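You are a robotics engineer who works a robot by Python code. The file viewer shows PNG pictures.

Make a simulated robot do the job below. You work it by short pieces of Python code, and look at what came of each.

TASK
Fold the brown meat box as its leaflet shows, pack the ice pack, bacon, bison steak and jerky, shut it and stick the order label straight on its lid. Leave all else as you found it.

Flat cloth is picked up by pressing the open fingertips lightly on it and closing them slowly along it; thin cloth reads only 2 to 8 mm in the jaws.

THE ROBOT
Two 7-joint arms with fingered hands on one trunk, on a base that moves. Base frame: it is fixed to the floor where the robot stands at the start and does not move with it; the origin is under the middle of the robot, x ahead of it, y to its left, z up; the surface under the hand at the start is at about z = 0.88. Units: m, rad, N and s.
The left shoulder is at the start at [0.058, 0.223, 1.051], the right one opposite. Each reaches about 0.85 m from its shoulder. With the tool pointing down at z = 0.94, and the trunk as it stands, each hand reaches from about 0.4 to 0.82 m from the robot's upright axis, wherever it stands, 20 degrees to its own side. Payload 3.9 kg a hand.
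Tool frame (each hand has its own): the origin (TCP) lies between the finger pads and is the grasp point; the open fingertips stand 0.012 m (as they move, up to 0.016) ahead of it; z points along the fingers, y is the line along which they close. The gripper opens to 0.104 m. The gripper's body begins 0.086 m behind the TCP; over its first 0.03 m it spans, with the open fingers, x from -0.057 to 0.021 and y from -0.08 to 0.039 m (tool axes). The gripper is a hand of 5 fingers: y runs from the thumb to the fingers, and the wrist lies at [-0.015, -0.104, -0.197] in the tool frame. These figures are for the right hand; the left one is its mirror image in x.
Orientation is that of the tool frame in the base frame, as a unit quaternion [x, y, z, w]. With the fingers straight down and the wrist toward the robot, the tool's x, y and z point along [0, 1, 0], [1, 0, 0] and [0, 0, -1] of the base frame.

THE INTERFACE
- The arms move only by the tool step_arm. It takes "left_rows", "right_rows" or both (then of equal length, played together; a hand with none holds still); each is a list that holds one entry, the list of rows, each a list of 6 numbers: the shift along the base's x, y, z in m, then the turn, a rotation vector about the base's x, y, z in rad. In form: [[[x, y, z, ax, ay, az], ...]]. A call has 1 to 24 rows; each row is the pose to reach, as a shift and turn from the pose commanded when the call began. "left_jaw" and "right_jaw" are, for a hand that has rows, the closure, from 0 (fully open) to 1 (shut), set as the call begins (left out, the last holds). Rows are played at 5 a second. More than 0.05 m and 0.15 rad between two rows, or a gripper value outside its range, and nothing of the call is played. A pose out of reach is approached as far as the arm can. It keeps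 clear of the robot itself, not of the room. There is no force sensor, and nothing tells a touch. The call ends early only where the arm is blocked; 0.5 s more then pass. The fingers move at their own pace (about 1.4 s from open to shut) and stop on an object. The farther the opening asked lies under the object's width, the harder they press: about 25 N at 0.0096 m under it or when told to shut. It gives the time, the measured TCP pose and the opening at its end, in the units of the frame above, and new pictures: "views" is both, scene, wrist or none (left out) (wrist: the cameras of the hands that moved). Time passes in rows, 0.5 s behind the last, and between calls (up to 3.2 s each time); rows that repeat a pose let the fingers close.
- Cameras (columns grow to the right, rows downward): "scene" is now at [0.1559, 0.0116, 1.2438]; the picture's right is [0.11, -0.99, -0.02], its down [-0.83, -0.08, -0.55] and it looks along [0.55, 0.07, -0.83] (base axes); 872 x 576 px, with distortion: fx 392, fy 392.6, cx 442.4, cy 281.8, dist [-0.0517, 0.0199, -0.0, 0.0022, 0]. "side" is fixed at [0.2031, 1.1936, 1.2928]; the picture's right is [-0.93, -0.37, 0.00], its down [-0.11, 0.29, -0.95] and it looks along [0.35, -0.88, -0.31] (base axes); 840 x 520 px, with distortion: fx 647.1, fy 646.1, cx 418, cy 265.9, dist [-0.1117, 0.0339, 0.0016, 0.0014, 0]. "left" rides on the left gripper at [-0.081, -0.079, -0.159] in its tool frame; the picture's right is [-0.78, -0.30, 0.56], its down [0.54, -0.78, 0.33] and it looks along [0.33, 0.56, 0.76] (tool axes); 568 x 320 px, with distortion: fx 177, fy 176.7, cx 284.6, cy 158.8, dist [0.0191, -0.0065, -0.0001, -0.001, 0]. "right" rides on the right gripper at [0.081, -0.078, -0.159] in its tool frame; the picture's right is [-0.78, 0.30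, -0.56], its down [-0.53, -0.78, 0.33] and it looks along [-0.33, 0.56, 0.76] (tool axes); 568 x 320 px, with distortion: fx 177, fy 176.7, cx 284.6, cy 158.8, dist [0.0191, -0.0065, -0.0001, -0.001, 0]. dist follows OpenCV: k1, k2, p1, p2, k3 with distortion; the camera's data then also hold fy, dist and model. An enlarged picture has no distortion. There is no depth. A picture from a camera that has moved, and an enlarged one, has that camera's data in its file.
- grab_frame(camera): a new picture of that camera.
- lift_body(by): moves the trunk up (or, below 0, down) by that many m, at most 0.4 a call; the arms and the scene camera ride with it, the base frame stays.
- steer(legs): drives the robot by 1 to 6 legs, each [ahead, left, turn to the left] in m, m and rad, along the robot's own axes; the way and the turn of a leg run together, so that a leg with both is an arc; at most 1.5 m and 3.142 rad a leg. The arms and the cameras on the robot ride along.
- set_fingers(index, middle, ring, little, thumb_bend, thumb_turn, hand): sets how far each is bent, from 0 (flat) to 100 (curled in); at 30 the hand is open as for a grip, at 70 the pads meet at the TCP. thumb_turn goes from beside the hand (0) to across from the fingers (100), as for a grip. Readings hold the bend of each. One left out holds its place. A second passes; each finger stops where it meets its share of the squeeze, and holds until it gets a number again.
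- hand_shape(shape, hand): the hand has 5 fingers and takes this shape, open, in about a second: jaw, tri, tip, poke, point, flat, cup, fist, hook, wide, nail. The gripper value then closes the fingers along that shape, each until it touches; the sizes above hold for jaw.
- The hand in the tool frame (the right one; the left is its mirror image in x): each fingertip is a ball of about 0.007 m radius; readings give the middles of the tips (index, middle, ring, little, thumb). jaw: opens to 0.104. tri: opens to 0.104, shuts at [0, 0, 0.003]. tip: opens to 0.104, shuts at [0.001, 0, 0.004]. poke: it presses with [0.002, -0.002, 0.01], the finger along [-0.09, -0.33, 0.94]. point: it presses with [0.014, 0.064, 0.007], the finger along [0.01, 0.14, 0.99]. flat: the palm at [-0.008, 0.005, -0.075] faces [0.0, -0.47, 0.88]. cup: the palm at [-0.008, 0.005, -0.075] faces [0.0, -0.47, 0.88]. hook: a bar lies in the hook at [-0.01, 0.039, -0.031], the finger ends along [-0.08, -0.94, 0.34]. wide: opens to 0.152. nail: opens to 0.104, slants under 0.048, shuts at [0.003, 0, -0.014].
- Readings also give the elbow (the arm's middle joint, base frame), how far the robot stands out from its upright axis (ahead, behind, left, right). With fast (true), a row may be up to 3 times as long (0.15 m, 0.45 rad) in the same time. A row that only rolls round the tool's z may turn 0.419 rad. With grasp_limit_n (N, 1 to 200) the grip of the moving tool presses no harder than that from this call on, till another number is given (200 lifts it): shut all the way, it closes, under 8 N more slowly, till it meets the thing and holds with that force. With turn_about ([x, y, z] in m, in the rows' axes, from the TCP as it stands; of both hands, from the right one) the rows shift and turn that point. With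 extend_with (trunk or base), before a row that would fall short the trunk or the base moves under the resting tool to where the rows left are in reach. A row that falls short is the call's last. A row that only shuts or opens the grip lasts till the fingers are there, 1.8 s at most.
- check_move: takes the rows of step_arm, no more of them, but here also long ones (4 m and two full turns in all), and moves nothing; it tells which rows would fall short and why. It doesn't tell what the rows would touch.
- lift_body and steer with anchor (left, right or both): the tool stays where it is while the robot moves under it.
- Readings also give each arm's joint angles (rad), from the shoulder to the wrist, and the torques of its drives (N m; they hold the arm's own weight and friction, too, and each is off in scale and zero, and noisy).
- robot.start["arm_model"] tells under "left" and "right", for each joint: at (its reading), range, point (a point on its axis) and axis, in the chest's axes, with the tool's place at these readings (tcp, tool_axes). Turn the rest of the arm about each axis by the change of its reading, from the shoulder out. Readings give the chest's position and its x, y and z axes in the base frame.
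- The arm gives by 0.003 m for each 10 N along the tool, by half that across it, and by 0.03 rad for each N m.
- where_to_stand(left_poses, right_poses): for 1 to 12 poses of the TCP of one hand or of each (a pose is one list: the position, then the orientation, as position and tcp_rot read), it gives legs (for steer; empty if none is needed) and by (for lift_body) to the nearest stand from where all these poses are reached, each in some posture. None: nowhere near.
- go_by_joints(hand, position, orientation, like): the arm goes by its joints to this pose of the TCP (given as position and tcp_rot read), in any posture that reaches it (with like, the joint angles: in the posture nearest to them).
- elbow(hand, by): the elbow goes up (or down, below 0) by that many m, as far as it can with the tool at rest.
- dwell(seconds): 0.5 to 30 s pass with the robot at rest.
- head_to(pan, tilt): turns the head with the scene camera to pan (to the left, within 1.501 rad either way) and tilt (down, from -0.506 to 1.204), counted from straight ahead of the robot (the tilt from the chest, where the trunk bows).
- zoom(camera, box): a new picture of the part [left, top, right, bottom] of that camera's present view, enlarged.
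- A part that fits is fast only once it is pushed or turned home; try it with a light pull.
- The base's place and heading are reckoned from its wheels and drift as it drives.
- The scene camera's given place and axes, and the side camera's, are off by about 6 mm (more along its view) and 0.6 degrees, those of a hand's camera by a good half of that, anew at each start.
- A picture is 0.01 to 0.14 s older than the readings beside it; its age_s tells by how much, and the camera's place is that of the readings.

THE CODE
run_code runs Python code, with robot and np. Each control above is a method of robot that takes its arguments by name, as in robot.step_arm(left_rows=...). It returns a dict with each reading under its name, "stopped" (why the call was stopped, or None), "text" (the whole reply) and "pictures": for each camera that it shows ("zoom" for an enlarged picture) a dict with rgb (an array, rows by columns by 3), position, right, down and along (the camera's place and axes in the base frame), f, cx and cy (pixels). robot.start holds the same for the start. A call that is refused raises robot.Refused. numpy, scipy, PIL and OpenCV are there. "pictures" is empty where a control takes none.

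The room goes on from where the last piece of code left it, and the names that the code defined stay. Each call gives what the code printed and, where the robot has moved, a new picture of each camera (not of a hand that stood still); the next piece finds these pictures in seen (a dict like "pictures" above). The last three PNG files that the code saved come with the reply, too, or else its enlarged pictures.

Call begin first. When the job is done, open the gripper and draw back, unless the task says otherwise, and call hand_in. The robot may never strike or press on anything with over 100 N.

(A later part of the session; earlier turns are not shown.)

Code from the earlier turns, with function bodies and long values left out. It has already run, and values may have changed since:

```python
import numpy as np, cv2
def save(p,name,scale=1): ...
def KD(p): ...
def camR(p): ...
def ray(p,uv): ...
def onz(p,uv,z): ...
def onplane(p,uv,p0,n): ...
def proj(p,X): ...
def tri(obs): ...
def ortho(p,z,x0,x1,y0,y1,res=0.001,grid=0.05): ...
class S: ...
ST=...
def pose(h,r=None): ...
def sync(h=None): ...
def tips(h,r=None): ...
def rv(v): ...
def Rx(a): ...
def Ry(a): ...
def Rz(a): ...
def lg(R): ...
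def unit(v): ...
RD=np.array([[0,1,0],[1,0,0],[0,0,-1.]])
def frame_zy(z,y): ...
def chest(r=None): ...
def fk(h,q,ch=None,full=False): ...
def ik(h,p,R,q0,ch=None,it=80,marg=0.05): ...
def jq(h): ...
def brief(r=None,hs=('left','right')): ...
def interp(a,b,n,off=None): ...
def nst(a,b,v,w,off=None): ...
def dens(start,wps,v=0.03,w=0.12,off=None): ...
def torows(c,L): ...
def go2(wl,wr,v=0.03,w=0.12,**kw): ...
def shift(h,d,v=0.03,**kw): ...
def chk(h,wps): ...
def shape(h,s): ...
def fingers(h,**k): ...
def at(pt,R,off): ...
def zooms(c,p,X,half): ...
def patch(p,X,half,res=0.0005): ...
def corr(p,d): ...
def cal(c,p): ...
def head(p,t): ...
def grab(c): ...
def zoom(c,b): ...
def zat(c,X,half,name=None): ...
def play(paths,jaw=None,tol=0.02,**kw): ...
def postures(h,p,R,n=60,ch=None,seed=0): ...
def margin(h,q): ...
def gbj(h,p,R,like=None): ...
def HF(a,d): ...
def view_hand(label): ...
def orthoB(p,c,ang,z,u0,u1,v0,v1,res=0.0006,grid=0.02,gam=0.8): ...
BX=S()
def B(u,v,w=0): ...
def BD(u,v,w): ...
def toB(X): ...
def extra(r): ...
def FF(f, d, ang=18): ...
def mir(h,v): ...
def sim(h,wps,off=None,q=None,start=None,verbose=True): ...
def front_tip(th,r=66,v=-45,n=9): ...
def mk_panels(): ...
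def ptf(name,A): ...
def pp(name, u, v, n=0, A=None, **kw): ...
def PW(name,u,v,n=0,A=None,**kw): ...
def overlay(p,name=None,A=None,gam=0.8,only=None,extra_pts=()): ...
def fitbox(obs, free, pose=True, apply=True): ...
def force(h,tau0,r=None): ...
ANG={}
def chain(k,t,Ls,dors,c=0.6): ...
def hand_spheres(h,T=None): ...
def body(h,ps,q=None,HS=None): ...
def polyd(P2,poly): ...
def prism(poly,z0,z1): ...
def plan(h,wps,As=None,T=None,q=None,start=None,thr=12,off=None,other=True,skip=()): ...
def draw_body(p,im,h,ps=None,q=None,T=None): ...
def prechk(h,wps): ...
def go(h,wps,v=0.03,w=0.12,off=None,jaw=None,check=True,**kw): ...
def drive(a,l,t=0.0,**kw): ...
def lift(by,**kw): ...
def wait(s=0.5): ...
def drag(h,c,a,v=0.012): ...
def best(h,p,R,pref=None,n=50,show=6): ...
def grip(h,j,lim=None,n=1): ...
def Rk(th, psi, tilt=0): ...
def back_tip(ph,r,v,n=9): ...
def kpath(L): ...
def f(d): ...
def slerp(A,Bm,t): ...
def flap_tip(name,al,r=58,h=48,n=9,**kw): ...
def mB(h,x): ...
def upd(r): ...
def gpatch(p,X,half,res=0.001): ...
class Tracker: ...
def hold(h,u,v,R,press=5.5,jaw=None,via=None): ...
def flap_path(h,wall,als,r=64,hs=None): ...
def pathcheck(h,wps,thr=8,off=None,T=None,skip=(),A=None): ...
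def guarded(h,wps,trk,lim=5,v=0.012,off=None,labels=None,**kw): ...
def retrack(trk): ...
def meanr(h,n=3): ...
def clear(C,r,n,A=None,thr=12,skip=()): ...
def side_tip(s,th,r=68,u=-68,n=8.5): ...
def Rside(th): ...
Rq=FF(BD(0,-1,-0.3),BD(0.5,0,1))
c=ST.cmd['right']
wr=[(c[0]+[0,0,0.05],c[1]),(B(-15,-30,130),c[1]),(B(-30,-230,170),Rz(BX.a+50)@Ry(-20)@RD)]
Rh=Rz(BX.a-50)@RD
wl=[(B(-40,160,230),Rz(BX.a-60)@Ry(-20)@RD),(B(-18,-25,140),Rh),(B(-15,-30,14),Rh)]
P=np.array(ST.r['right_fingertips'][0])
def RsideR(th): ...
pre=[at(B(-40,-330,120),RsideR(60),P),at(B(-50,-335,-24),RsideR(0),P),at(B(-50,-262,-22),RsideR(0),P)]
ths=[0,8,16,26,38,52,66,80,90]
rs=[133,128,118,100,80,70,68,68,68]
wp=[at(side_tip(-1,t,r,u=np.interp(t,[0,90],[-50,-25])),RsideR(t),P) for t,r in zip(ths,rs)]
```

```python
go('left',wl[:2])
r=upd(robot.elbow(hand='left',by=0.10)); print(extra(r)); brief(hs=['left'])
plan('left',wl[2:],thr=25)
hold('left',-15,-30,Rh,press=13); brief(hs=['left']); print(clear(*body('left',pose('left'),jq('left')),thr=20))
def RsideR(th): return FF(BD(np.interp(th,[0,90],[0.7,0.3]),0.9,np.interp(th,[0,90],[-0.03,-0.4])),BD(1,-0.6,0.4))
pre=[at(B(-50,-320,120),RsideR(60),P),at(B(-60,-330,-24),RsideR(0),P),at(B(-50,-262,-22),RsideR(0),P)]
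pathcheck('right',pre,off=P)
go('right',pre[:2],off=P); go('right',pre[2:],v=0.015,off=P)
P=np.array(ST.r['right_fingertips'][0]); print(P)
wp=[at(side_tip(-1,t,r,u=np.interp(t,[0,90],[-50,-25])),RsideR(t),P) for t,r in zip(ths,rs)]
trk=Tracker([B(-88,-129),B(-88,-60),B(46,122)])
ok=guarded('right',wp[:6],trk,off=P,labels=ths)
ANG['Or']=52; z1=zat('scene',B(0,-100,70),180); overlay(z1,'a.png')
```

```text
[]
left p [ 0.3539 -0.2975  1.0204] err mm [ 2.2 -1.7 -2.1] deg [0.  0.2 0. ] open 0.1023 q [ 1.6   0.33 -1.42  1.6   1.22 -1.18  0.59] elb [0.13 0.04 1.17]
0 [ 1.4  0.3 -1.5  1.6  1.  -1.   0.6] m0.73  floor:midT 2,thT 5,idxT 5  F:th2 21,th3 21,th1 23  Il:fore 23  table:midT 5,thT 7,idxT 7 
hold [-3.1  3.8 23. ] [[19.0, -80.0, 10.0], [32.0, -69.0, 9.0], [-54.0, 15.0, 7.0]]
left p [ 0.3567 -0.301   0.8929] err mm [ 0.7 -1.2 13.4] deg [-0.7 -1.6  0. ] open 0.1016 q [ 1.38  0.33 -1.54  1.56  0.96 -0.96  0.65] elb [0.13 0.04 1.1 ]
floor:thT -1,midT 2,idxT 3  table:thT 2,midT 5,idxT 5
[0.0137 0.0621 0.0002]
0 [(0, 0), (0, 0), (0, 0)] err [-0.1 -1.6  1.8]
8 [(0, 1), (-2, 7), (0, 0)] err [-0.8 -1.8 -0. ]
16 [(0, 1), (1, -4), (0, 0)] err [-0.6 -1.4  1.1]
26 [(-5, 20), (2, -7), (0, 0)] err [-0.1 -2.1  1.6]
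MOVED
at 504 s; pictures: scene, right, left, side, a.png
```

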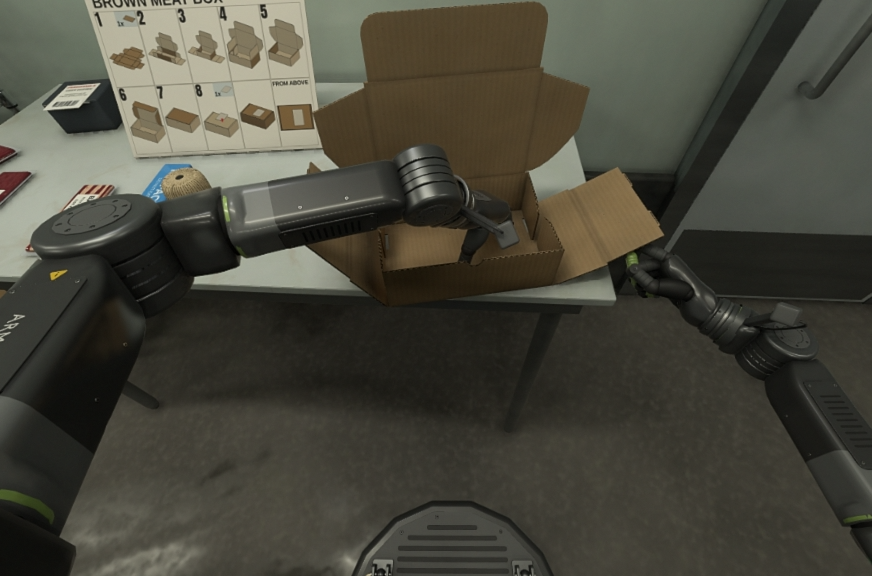

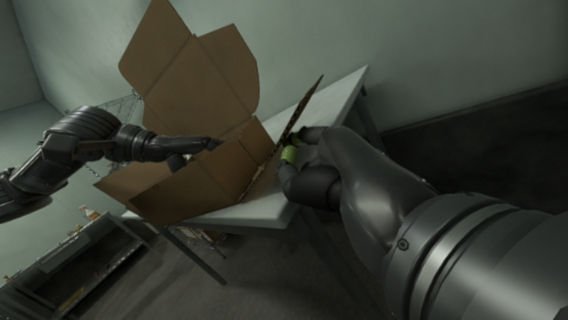

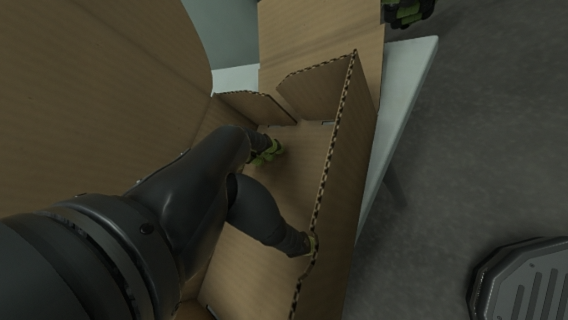

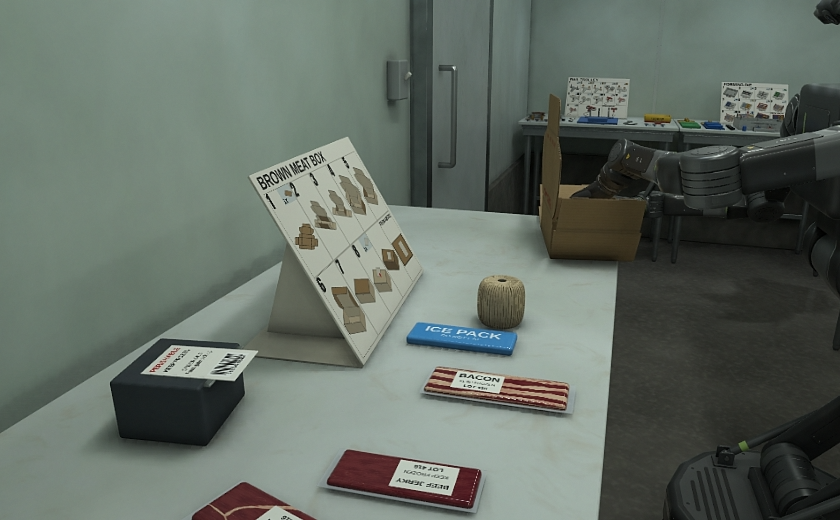

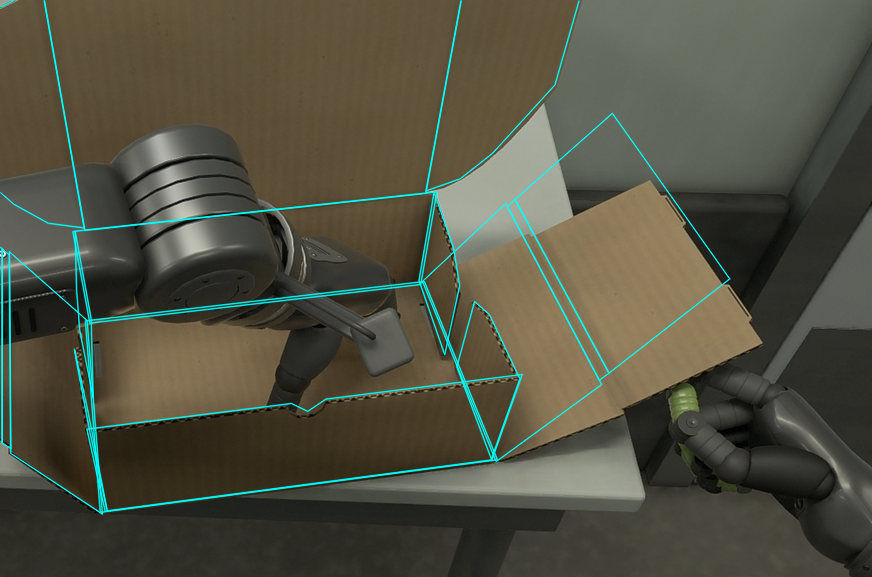

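```python
def boxtrk(): return Tracker([PW('F',-165,0),B(-88,129),PW('F',-170,126),PW('D',339,118)])
trk=boxtrk()
ok=guarded('right',wp[4:],trk,off=P,labels=ths[4:])
ANG['Or']=90; z1=zat('scene',B(0,-100,70),150); overlay(z1,'a.png')
z3=zat('left',B(0,-125,60),110); save(overlay(z3,only=['x']),'b.png',1.4)
go('right',[at(side_tip(-1,t,u=-30),RsideR(t),P) for t in (75,55,38)],v=0.02,off=P); wait(0.5)
ANG['Or']=58; z1=zat('scene',B(0,-100,70),150); overlay(z1,'c.png')
```

```text
38 [(0, 0), (0, 1), (0, 0), (0, 0)] err [-0.3 -3.4  3.9]
52 [(0, 0), (0, 0), (0, 0), (0, 0)] err [-0.1 -0.2  2.3]
66 [(0, 0), (0, 0), (0, 0), (0, 0)] err [ 0.6 -3.1  2.4]
80 [(0, 0), (0, 0), (0, 0), (0, 0)] err [-1.9 -2.5  1.8]
90 [(0, 0), (0, 0), (0, 0), (0, 0)] err [-0.6 -2.6  0.8]
at 519 s; pictures: scene, right, side, a.png, b.png, c.png
```

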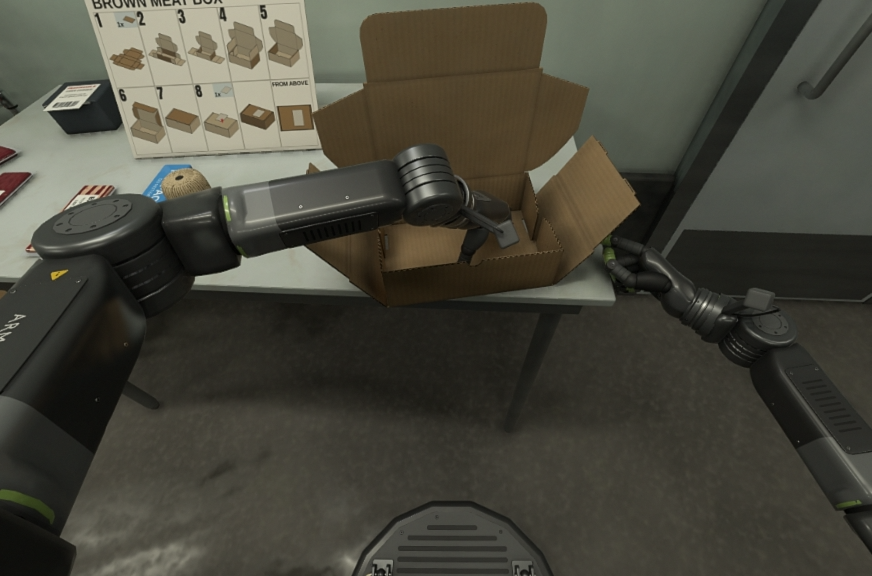

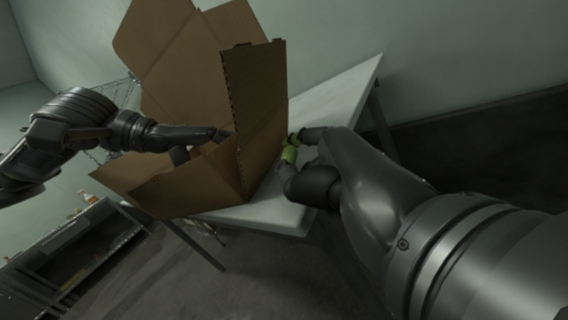

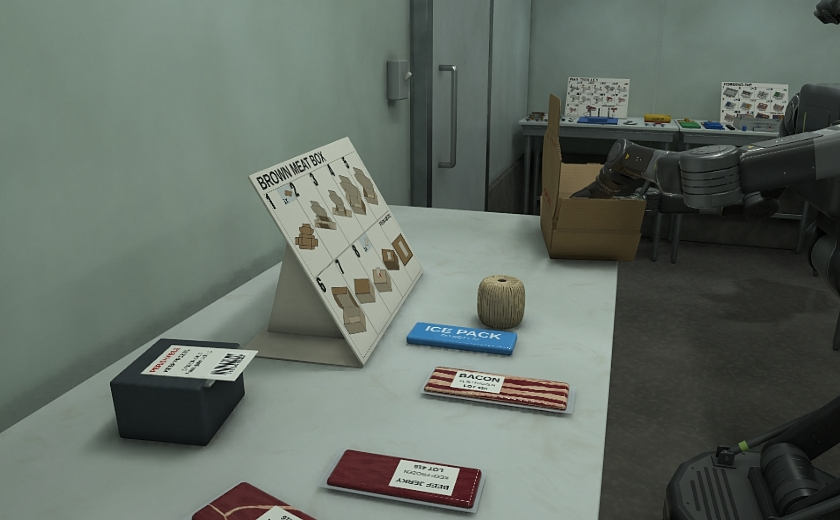

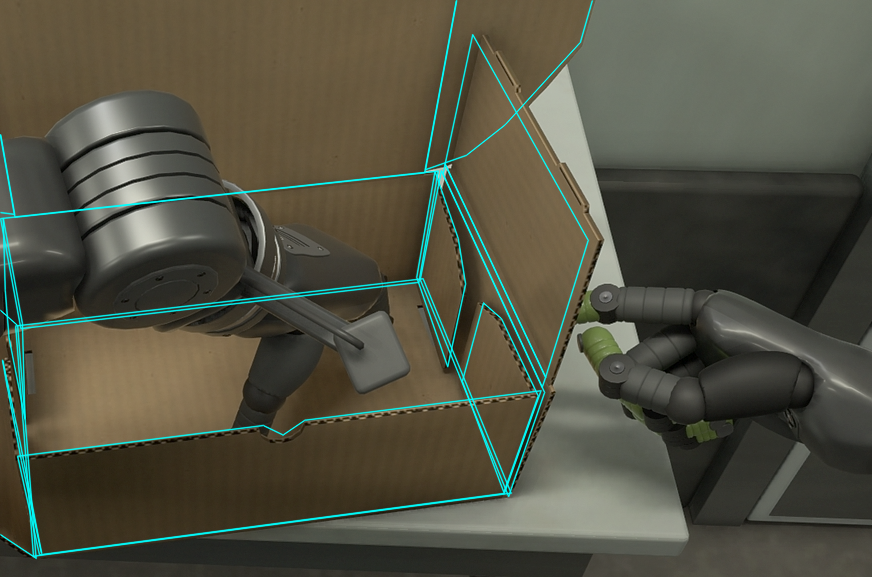

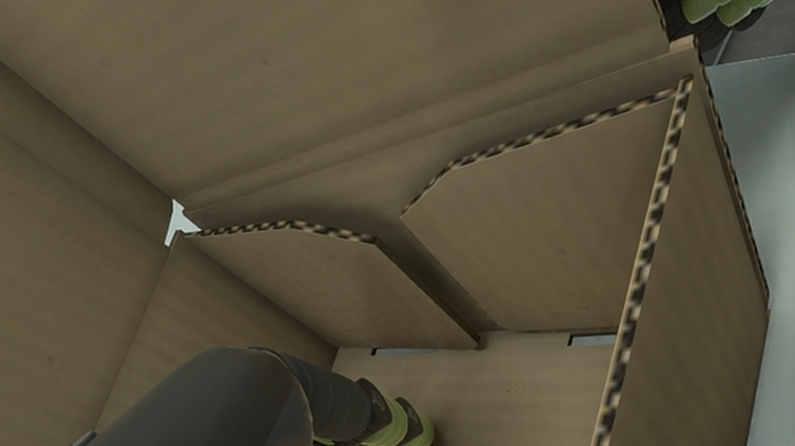

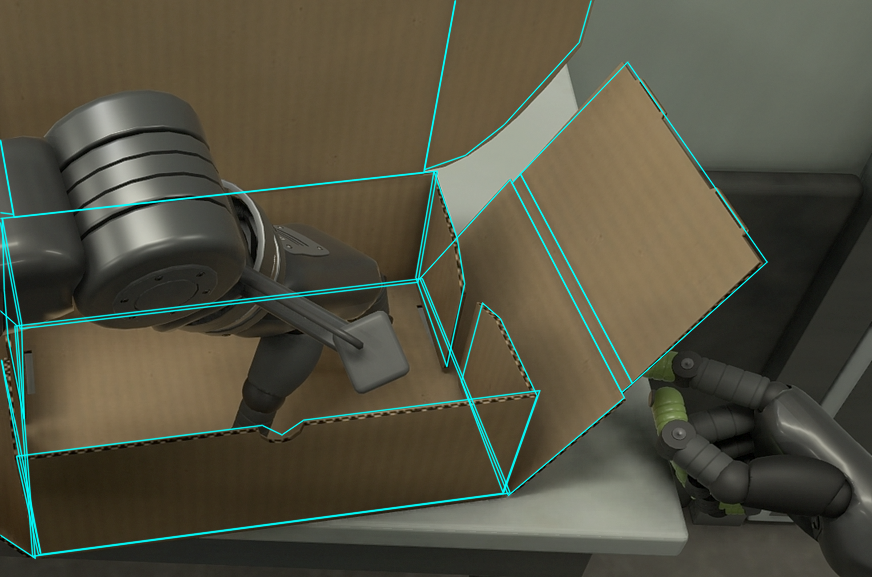

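```python
c=ST.cmd['left']
plan('left',[(B(-12,32,14),Rh)],thr=25)
hold('left',-12,32,Rh,press=13,via=[(c[0]+[0,0,0.028],c[1]),(B(-12,32,25),Rh)]); print(clear(*body('left',pose('left'),jq('left')),thr=25))
c=ST.cmd['right']; go('right',[at(B(-40,-300,90),RsideR(70),P)],off=P); shape('right','jaw')
def jawT(j):
    T0=np.array([[0.006,0.0585,0.003],[-0.011,0.059,0.004],[-0.028,0.06,0],[-0.043,0.057,-0.019],[0,-0.0585,0.002]])
    T1=np.array([[0.006,0.007,0.004],[-0.011,0.007,0.004],[-0.027,0.008,0],[-0.042,0.01,-0.012],[0,-0.008,0.003]])
    return T0+(T1-T0)*j
def roll_pose(h,Fp,Tp,u=-11):
    s=1 if h=='left' else -1
    F=B(u,s*Fp[0],Fp[1]); T=B(u,s*Tp[0],Tp[1]); y=unit(F-T); d=np.linalg.norm(F-T)
    z=np.cross(BD(1,0,0),y)*s
    R=frame_zy(z,y); return ((F+T)/2-R[:,2]*0.003,R),float(np.clip((0.1175-d)/0.1025,0,1))
def roll_F(O,ph,r=50,n=8.9):
    o=np.radians(O); a=o+np.radians(ph)/2; b=o+np.radians(ph)
    H=np.array([129,-1.4])+83*np.array([np.cos(o),np.sin(o)])+7*np.array([np.cos(a),np.sin(a)])
    return H+r*np.array([np.cos(b),np.sin(b)])+n*np.array([np.sin(b),-np.cos(b)])
def roll_path(h,L):
    out=[]
    for O,ph,x in L:
        F=roll_F(O,ph)
        if ph<90: be=np.radians(x); T=F+82*np.array([np.cos(be),-np.sin(be)])
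        else: T=np.array([137.9,x])
        ps,j=roll_pose(h,F,T); k=h[0]; out.append((ps,j,{'O'+k:O,'S'+k:ph/2,'I'+k:ph/2}))
    return out
RL=[(50,0,66),(60,2,63),(72,10,60),(84,18,57),(90,30,53),(90,45,48),(90,60,42),(90,75,36),(90,90,56),(90,105,52),(90,120,47),(90,135,42),(90,148,38),(90,160,34),(90,170,32),(90,180,31.6)]
RP=roll_path('right',RL); q=None; a=None
for ps,j,A in RP:
    print('%.2f'%j,end=' '); q=plan('right',[ps],[A],T=jawT(j),q=q,start=a,thr=7); a=ps
print(chk('right',[x[0] for x in RP])[:200])
```

```text
0 [ 1.4  0.5 -1.5  1.7  1.  -1.   0.6] m0.79  floor:midT 3,idxT 5,thT 5  F:th2 24,th3 24,th1 25  K:litT 22,lit3 24  Il:fore 25  table:midT 6,idxT 7,thT 8 
hold [ 0.   0.5 21.5] [[22.0, -17.0, 9.0], [35.0, -6.0, 7.0], [-50.0, 78.0, 6.0]]
floor:thT -1,midT 0,idxT 2  F:th2 24,th3 24,th1 25  K:litT 21,lit3 23  Il:fore 19  table:thT 1,midT 3,idxT 5
0.35 0 [ 1.   0.5 -0.4  0.4  2.3 -1.9 -1.7] m0.10 E0.067 Ir:mid3 -4,mid2 -2,midT 0 
0.35 0 [ 1.1  0.5 -0.4  0.4  2.3 -1.9 -1.7] m0.10 E0.052 Ir:mid3 -2,midT -0,idxT 1 
0.35 0 [ 1.2  0.4 -1.1  0.2  2.8 -2.  -1.8] m0.05 E0.009 Ir:midT -0,idxT 0,mid3 1 
0.35 0 [ 1.2  0.5 -1.1  0.5  2.8 -1.8 -1.7] m0.06  Ir:midT -0,idxT 0,ringT 3 
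0.35 0 [ 1.2  0.6 -1.2  0.7  2.8 -1.6 -1.7] m0.09  Ir:midT -0,idxT 0,ringT 3 
0.35 0 [ 1.2  0.6 -1.2  0.8  2.7 -1.6 -1.7] m0.15  Ir:midT -0,idxT 0,ringT 4 
0.35 0 [ 1.3  0.6 -1.2  0.9  2.6 -1.5 -1.6] m0.21  Ir:midT -0,idxT 0,ringT 4 
0.35 0 [ 1.3  0.6 -1.3  0.9  2.6 -1.4 -1.6] m0.28  Ir:midT -0,idxT 0,ringT 4 
0.41 0 [ 1.3  0.6 -1.3  1.   2.5 -1.4 -1.6] m0.34  Fr:thT 2  Or:thT 0,th3 6  Ir:midT -0,idxT -0,ringT 4 
0.45 0 [ 1.4  0.6 -1.4  1.   2.4 -1.3 -1.5] m0.38  Fr:thT 2  Or:thT 0,th3 6  Ir:midT -0,idxT -0,ringT 3 
0.50 0 [ 1.4  0.6 -1.4  1.1  2.4 -1.3 -1.5] m0.50  Fr:thT 2  Or:thT 0,th3 5  Ir:midT -0,idxT -0,ringT 3 
0.58 0 [ 1.4  0.6 -1.5  1.1  2.3 -1.3 -1.4] m0.57  Fr:thT 2,th3 7  Or:thT 0,th3 5  Ir:midT -0,idxT -0,ringT 3 
0.66 0 [ 1.4  0.6 -1.5  1.1  2.2 -1.3 -1.4] m0.62  Fr:thT 2,th3 6  Or:thT 0,th3 5  Ir:idxT -0,midT -0,ringT 2 
0.74 0 [ 1.5  0.6 -1.5  1.1  2.2 -1.3 -1.4] m0.64  Fr:thT 2,th3 6  Or:thT 0,th3 5  Ir:idxT -0,midT -0,ringT 2 
0.82 0 [ 1.5  0.6 -1.5  1.1  2.2 -1.3 -1.3] m0.67  Fr:thT 2,th3 6  Or:thT 0,th3 5  Ir:idxT -0,midT 0,ringT 1 
0.90 0 [ 1.5  0.6 -1.6  1.1  2.1 -1.3 -1.3] m0.73  Fr:thT 2,idxT 5,th3 6  Kr:ringT 1,midT 2,litT 4  Or:thT 0,th3 4  Ir:idxT 0,midT 0,ringT 1 
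right hand would fall short: row 1, 2, 3 (row 1: joint 6 at its end (1 is at the shoulder); short by 0.035 m and 0.454 rad; another posture of the arm reaches the last pose; with extend_with the robot
at 527 s; pictures: scene, right, left, side
```

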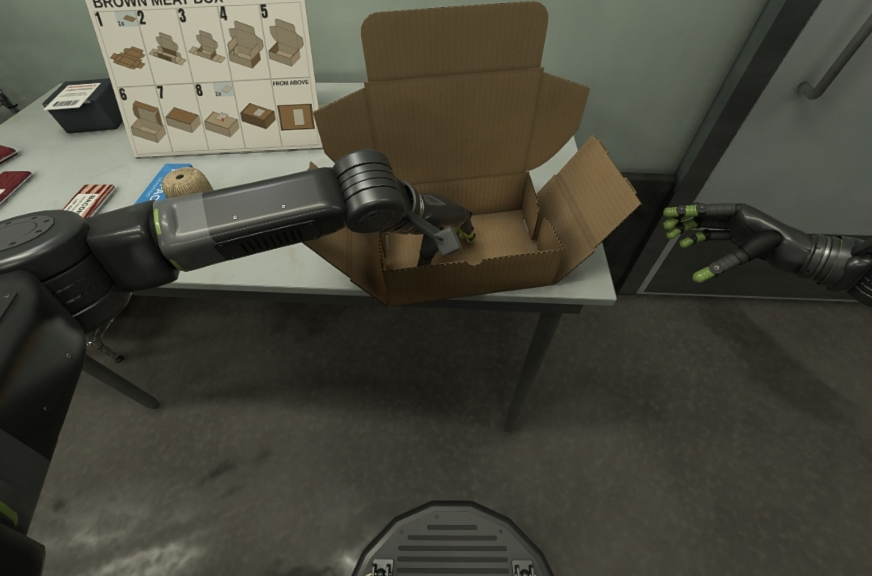

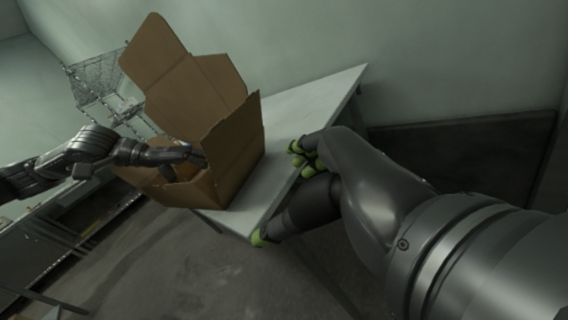

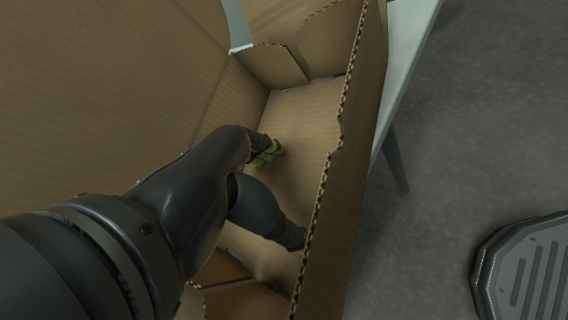

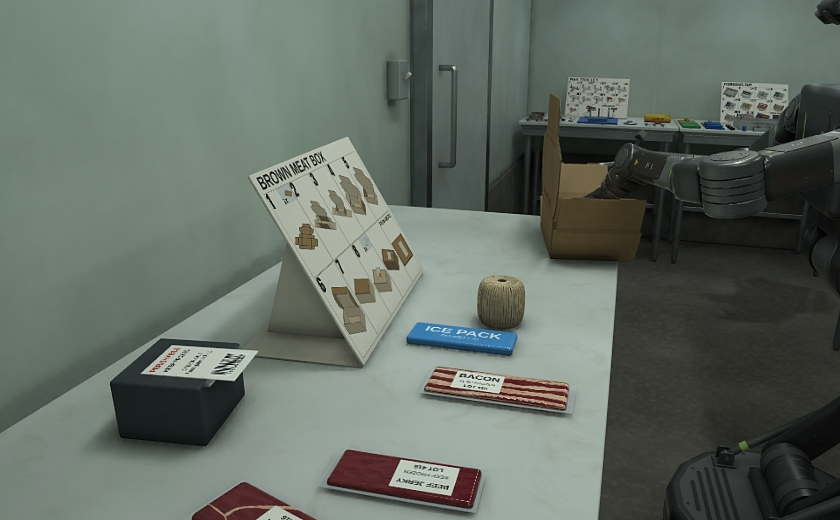

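```python
c=ST.cmd['left']
wl=[(c[0]+[0,0,0.05],c[1]),(B(-15,20,140),c[1]),(B(-110,60,210),Rz(BX.a-60)@RD)]
pathcheck('left',wl[1:]); go('left',wl)
c=ST.cmd['right']; go('right',[(c[0]+BD(-0.06,0,0.12),c[1])])
drive(0.08,-0.092,0.148); head(0,0.98); brief()
z1=zat('scene',B(0,0,80),260); overlay(z1,'a.png')
```

```text
step 0 [-12.  31.   9.] floor:midT -2,thT -1,idxT -1  table:midT 0,thT 2,idxT 2
drive None [-0.0676, -0.3848, 0.268] []
left p [ 0.3204 -0.2534  1.0934] err mm [-0.2 -0.4  0. ] deg [0. 0. 0.] open 0.1 q [ 1.71  0.63 -1.29  2.02  1.47 -1.28  0.54] elb [0.11 0.08 1.21]
right p [ 0.4238 -0.611   1.0719] err mm [ 0.  -0.3 -0.3] deg [0. 0. 0.] open 0.0969 q [-0.07  1.24  0.26  1.68  2.47 -1.04 -0.03] elb [ 0.1  -0.89  1.07]
at 537 s; pictures: scene, right, left, side, a.png
```

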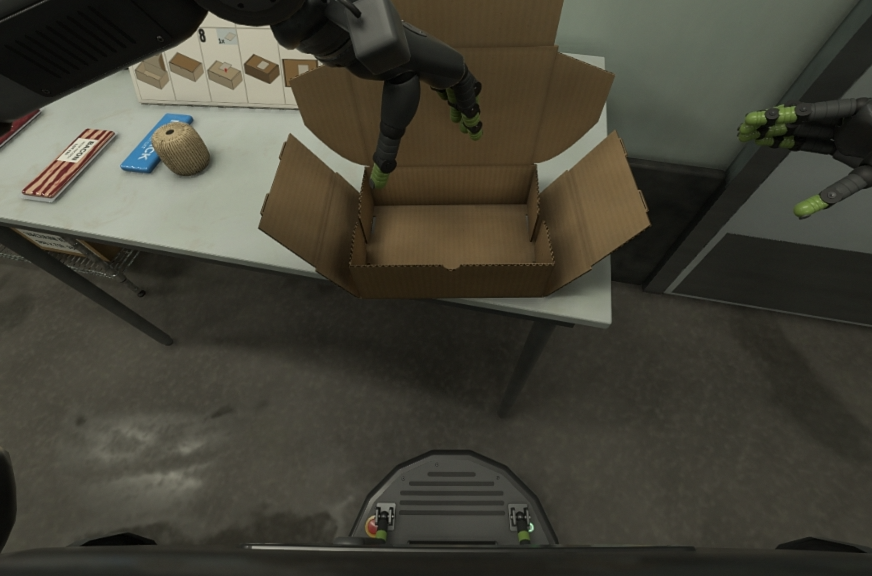

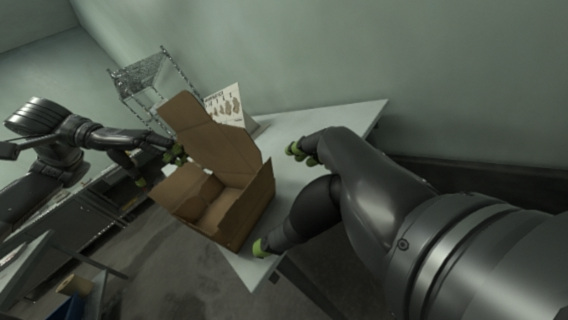

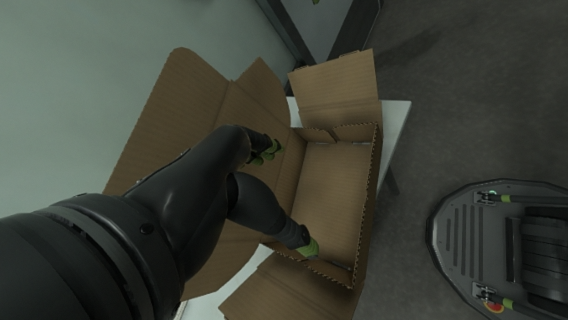

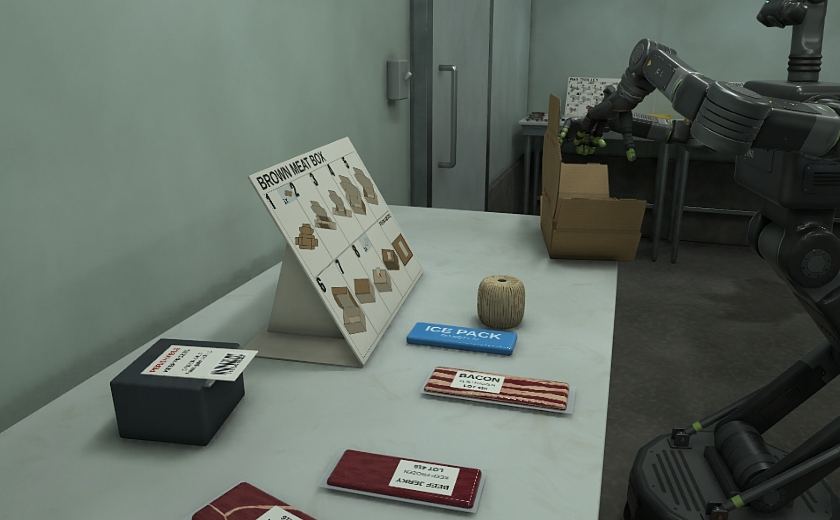

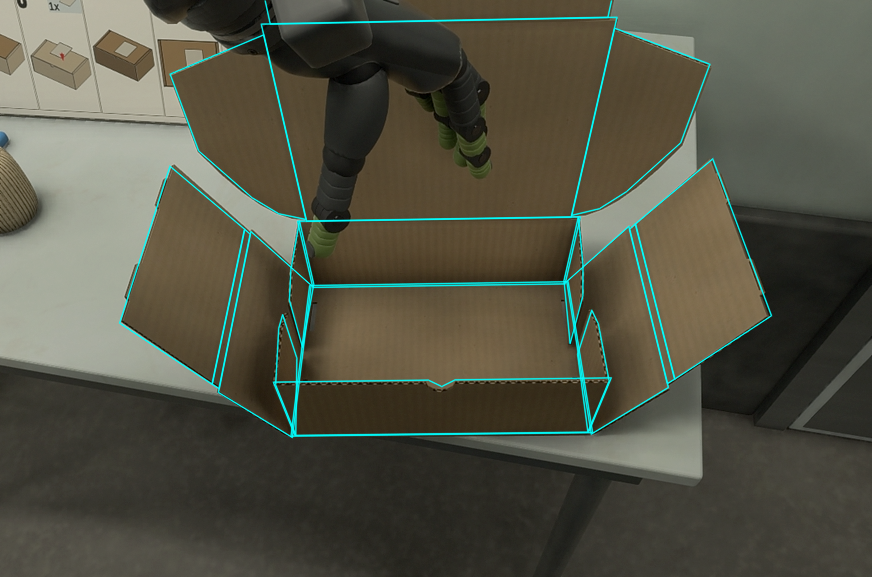

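```python
Rh=Rz(BX.a-50)@RD
go('left',[(B(-15,25,140),Rh)]); r=upd(robot.elbow(hand='left',by=0.08)); brief(hs=['left'])
plan('left',[(B(-12,32,5),Rh)],thr=25)
RP=roll_path('right',RL); q=None; a=None
pre=[(RP[0][0][0]+BD(0,-0.04,0.04),RP[0][0][1])]
q=plan('right',pre); a=pre[0]
for ps,j,A in RP[::3]:
    print('%.2f'%j,end=' '); q=plan('right',[ps],[A],T=jawT(j),q=q,start=a,thr=0); a=ps
pathcheck('right',pre+[RP[0][0]],T=jawT(0.35))
print(chk('right',pre+[x[0] for x in RP])[:200])
```

```text
left p [ 0.3414 -0.2471  1.0229] err mm [ 0.2 -0.3  0.4] deg [ 0.1 -0.1  0. ] open 0.1 q [ 1.88  0.64 -1.73  2.01  1.41 -0.93  0.61] elb [0.1  0.08 1.24]
0 [ 1.6  0.6 -1.9  2.   1.  -0.8  0.7] m0.49  floor:midT -6,idxT -4,thT -3  F:th3 22,th2 22,th1 24  K:litT 21,lit3 24  table:midT -4,idxT -2,thT -1 
0 [ 0.5  0.6  0.   1.1  2.4 -1.8 -1.4] m0.21   
0.35 0 [ 0.5  0.6 -0.   1.2  2.3 -1.7 -1.5] m0.24  Ir:mid3 -4,mid2 -2 
0.35 0 [ 0.5  0.5 -0.1  1.5  2.2 -1.5 -1.2] m0.33  Ir:midT -0 
0.35 0 [ 0.6  0.6 -0.3  1.7  2.  -1.4 -1.1] m0.56  Ir:midT -0 
0.45 0 [ 0.7  0.6 -0.5  1.7  1.7 -1.4 -0.9] m0.60  Ir:midT -0,idxT -0 OTHER mid2-idxT 37
0.66 0 [ 0.8  0.6 -0.6  1.8  1.6 -1.5 -0.8] m0.53  Ir:idxT -0,midT -0 
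0.90 0 [ 0.9  0.6 -0.7  1.8  1.5 -1.5 -0.7] m0.46   
every row is in reach | right fingertips at the last pose, as now bent (base frame): [[0.365, -0.337, 0.914], [0.381, -0.33, 0.913], [0.397, -0.325, 0.916], [0.412, -0.324, 0.936], [0.402, -0.448, 0.9
at 543 s; pictures: scene, left, side
```

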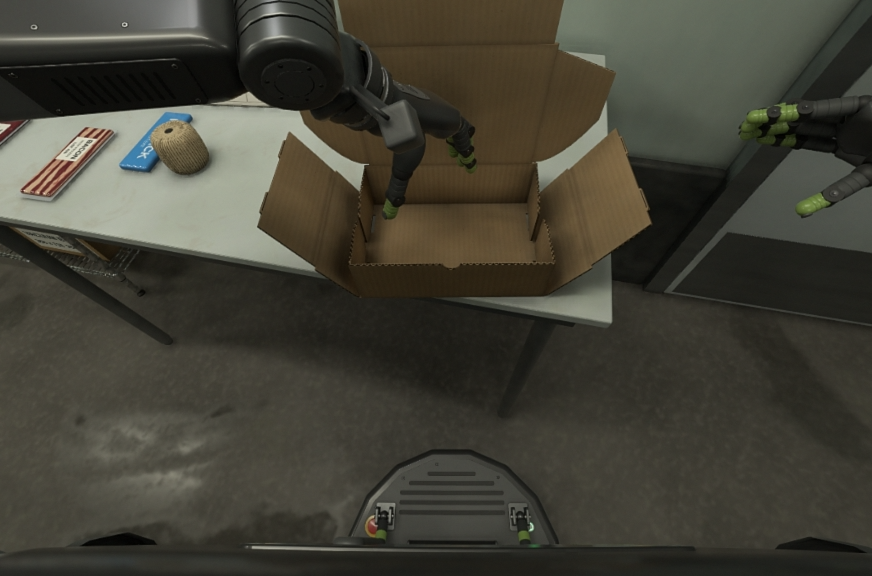

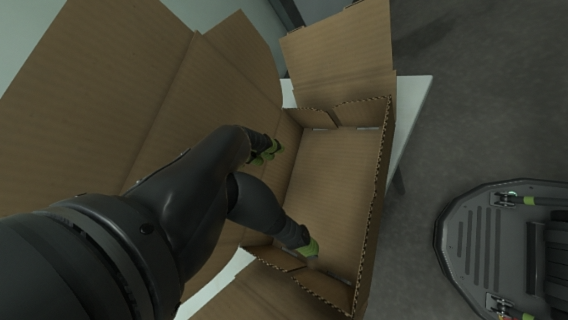

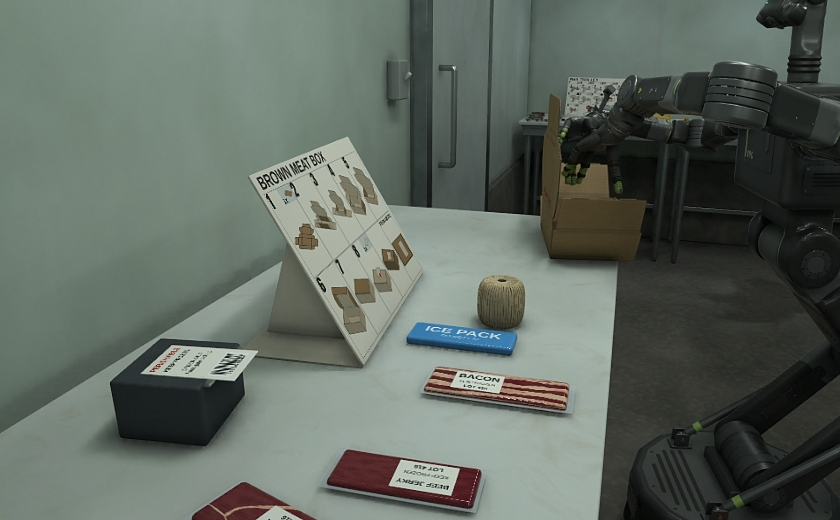

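```python
hold('left',-10,32,Rh,press=13); print(clear(*body('left',pose('left'),jq('left')),thr=20))
go('right',pre+[RP[0][0]],jaw=0.35,grasp_limit_n=200)
trk=Tracker([PW('F',-165,0),B(-88,129),PW('F',-170,-126),PW('D',339,-118)])
def run_roll(h,RP,trk=None):
    last=None
    for ps,j,A in RP:
        go(h,[ps],v=0.010,w=0.06,jaw=None if (last is not None and abs(j-last)<0.01) else j,check=False); last=j
        d=trk() if trk else []; T=toB(tips(h)); ANG.update(A)
        print(list(A.values())[0],2*list(A.values())[1],d,'err',np.round(toB(pose(h)[0])-toB(ps[0]),1),'mid',np.round(T[1],0),'th',np.round(T[4],0),'j %.2f'%j,ST.r[h+'_bend'][:5])
        m=[np.hypot(*x)>5 for x in d if x is not None]
        if m and sum(m)>=min(2,len(m)): print('MOVED'); return False
    return True
ok=run_roll('right',RP[1:9],trk)
z1=zat('scene',B(0,-90,70),150); overlay(z1,'a.png')
z3=zat('left',B(0,-110,60),110); save(overlay(z3,only=['x']),'b.png',1.4)
```

```text
hold [ 0.9  1.  20.1] [[25.0, -18.0, 7.0], [37.0, -6.0, 8.0], [-48.0, 77.0, 5.0]]
floor:thT -3,idxT 0,midT 1  K:litT 19  table:thT 0,idxT 3,midT 3
60 2.0 [(0, 0), (0, 0), (0, 0), (0, 0)] err [ 1.6  1.1 -0.4] mid [   1. -202.  116.] th [  -9. -242.   43.] j 0.35 [44.0, 44.0, 44.0, 44.0, 43.0]
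72 10.0 [(0, 0), (0, 0), None, (0, 0)] err [1.6 0.5 0.7] mid [   1. -170.  133.] th [  -9. -213.   63.] j 0.35 [44.0, 44.0, 44.0, 44.0, 43.0]
84 18.0 [(0, 0), (0, 0), None, (0, 0)] err [1.9 0.8 1.3] mid [   1. -133.  140.] th [  -9. -180.   72.] j 0.35 [45.0, 44.0, 44.0, 44.0, 43.0]
90 30.0 [(0, 0), (0, 0), None, (0, 0)] err [ 2.2 -1.1  1.2] mid [   2. -109.  137.] th [  -9. -160.   72.] j 0.35 [44.0, 44.0, 44.0, 44.0, 43.0]
90 45.0 [(0, 0), (0, 1), None, (0, 0)] err [ 1.1 -1.2  1.2] mid [  1. -99. 130.] th [ -10. -153.   70.] j 0.35 [44.0, 45.0, 44.0, 44.0, 43.0]
90 60.0 [(0, 0), (0, 0), None, (0, 0)] err [ 2.8 -0.6  1.2] mid [  3. -86. 120.] th [  -8. -148.   67.] j 0.35 [44.0, 43.0, 44.0, 44.0, 43.0]
90 75.0 [(0, 0), (0, 0), None, (0, 0)] err [ 1.3 -0.5  0.9] mid [  1. -79. 110.] th [ -10. -145.   62.] j 0.35 [44.0, 44.0, 44.0, 44.0, 42.0]
90 90.0 [(0, 0), (0, 0), None, (0, 0)] err [ 1.9 -1.2  1.4] mid [  1. -76.  96.] th [  -9. -139.   57.] j 0.41 [47.0, 48.0, 47.0, 47.0, 48.0]
at 566 s; pictures: scene, right, left, side, a.png, b.png
```

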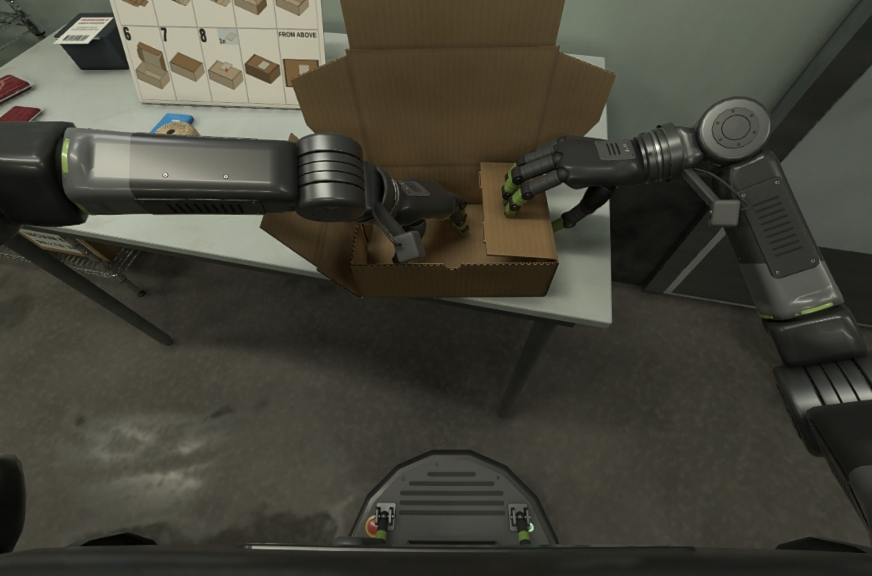

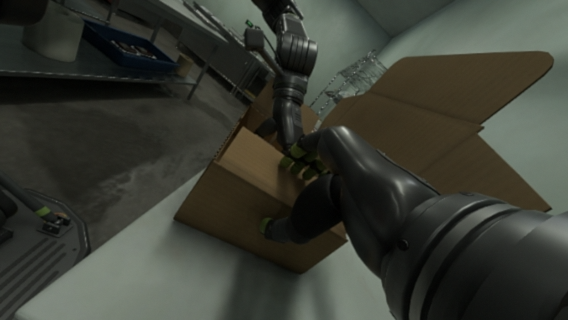

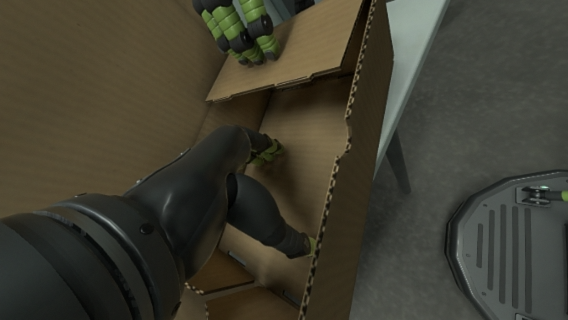

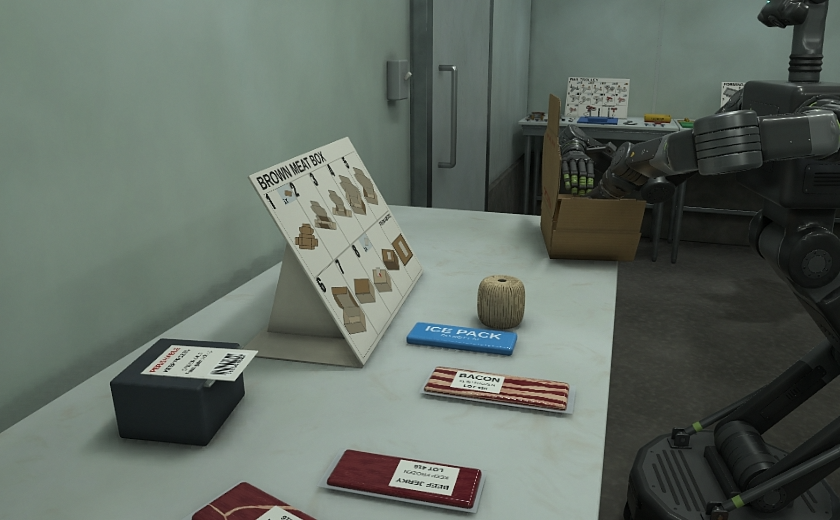

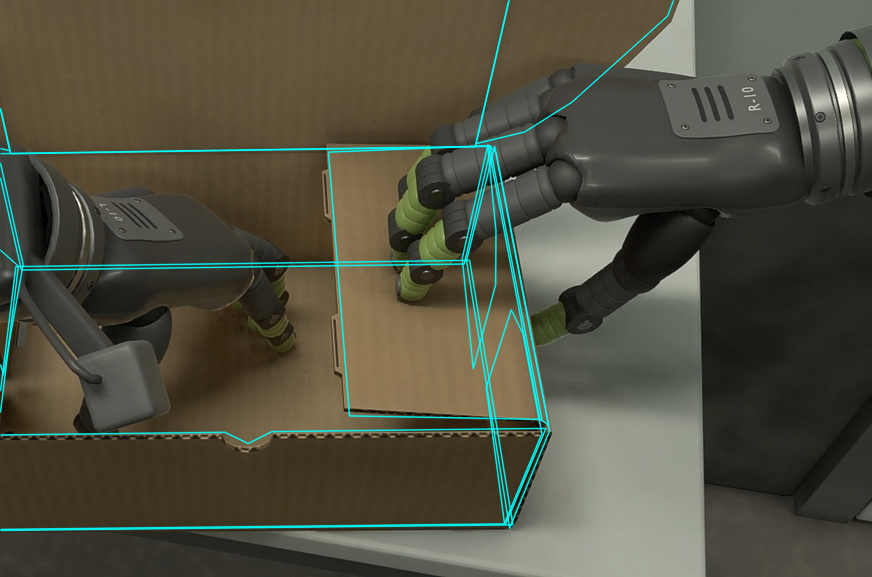

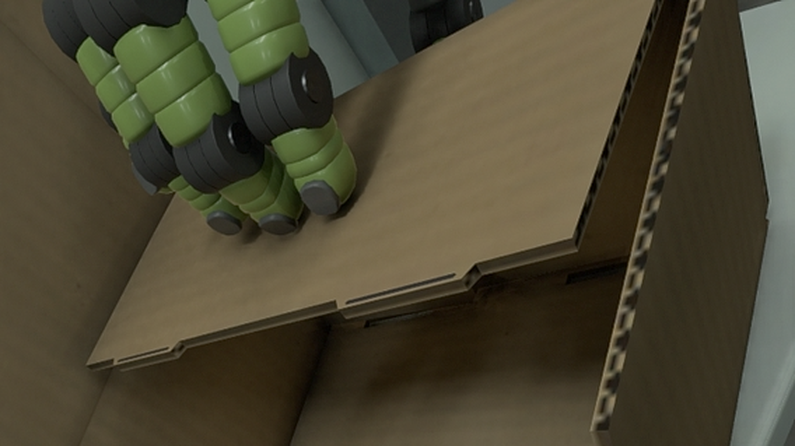

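```python
ok=run_roll('right',RP[9:14],trk)
z1=zat('scene',B(0,-90,70),150); overlay(z1,'a.png')
z3=zat('left',B(0,-110,30),110); save(overlay(z3,only=['x'],gam=0.6),'b.png',1.4)
```

```text
90 105.0 [(0, 0), (0, 0), None, (0, 0)] err [1.2 0.4 1. ] mid [  2. -71.  82.] th [ -10. -139.   52.] j 0.45 [48.0, 47.0, 48.0, 48.0, 48.0]
90 120.0 [(0, 0), (0, 0), None, (0, 0)] err [1.7 0.4 1.8] mid [  1. -74.  69.] th [  -9. -138.   49.] j 0.50 [50.0, 49.0, 51.0, 50.0, 50.0]
90 135.0 [(0, 0), (0, 0), None, (0, 0)] err [2.  0.1 0.4] mid [  1. -81.  56.] th [  -9. -135.   43.] j 0.58 [54.0, 53.0, 56.0, 57.0, 55.0]
90 148.0 [(0, 0), (0, 0), None, (0, 0)] err [0.8 0.5 1.5] mid [  1. -87.  47.] th [ -11. -135.   41.] j 0.66 [57.0, 57.0, 58.0, 60.0, 57.0]
90 160.0 [(0, 0), (0, 0), None, (0, 0)] err [ 2.4 -3.3  0.8] mid [   2. -102.   39.] th [  -9. -135.   37.] j 0.74 [62.0, 61.0, 62.0, 62.0, 60.0]
at 577 s; pictures: scene, right, side, a.png, b.png
```

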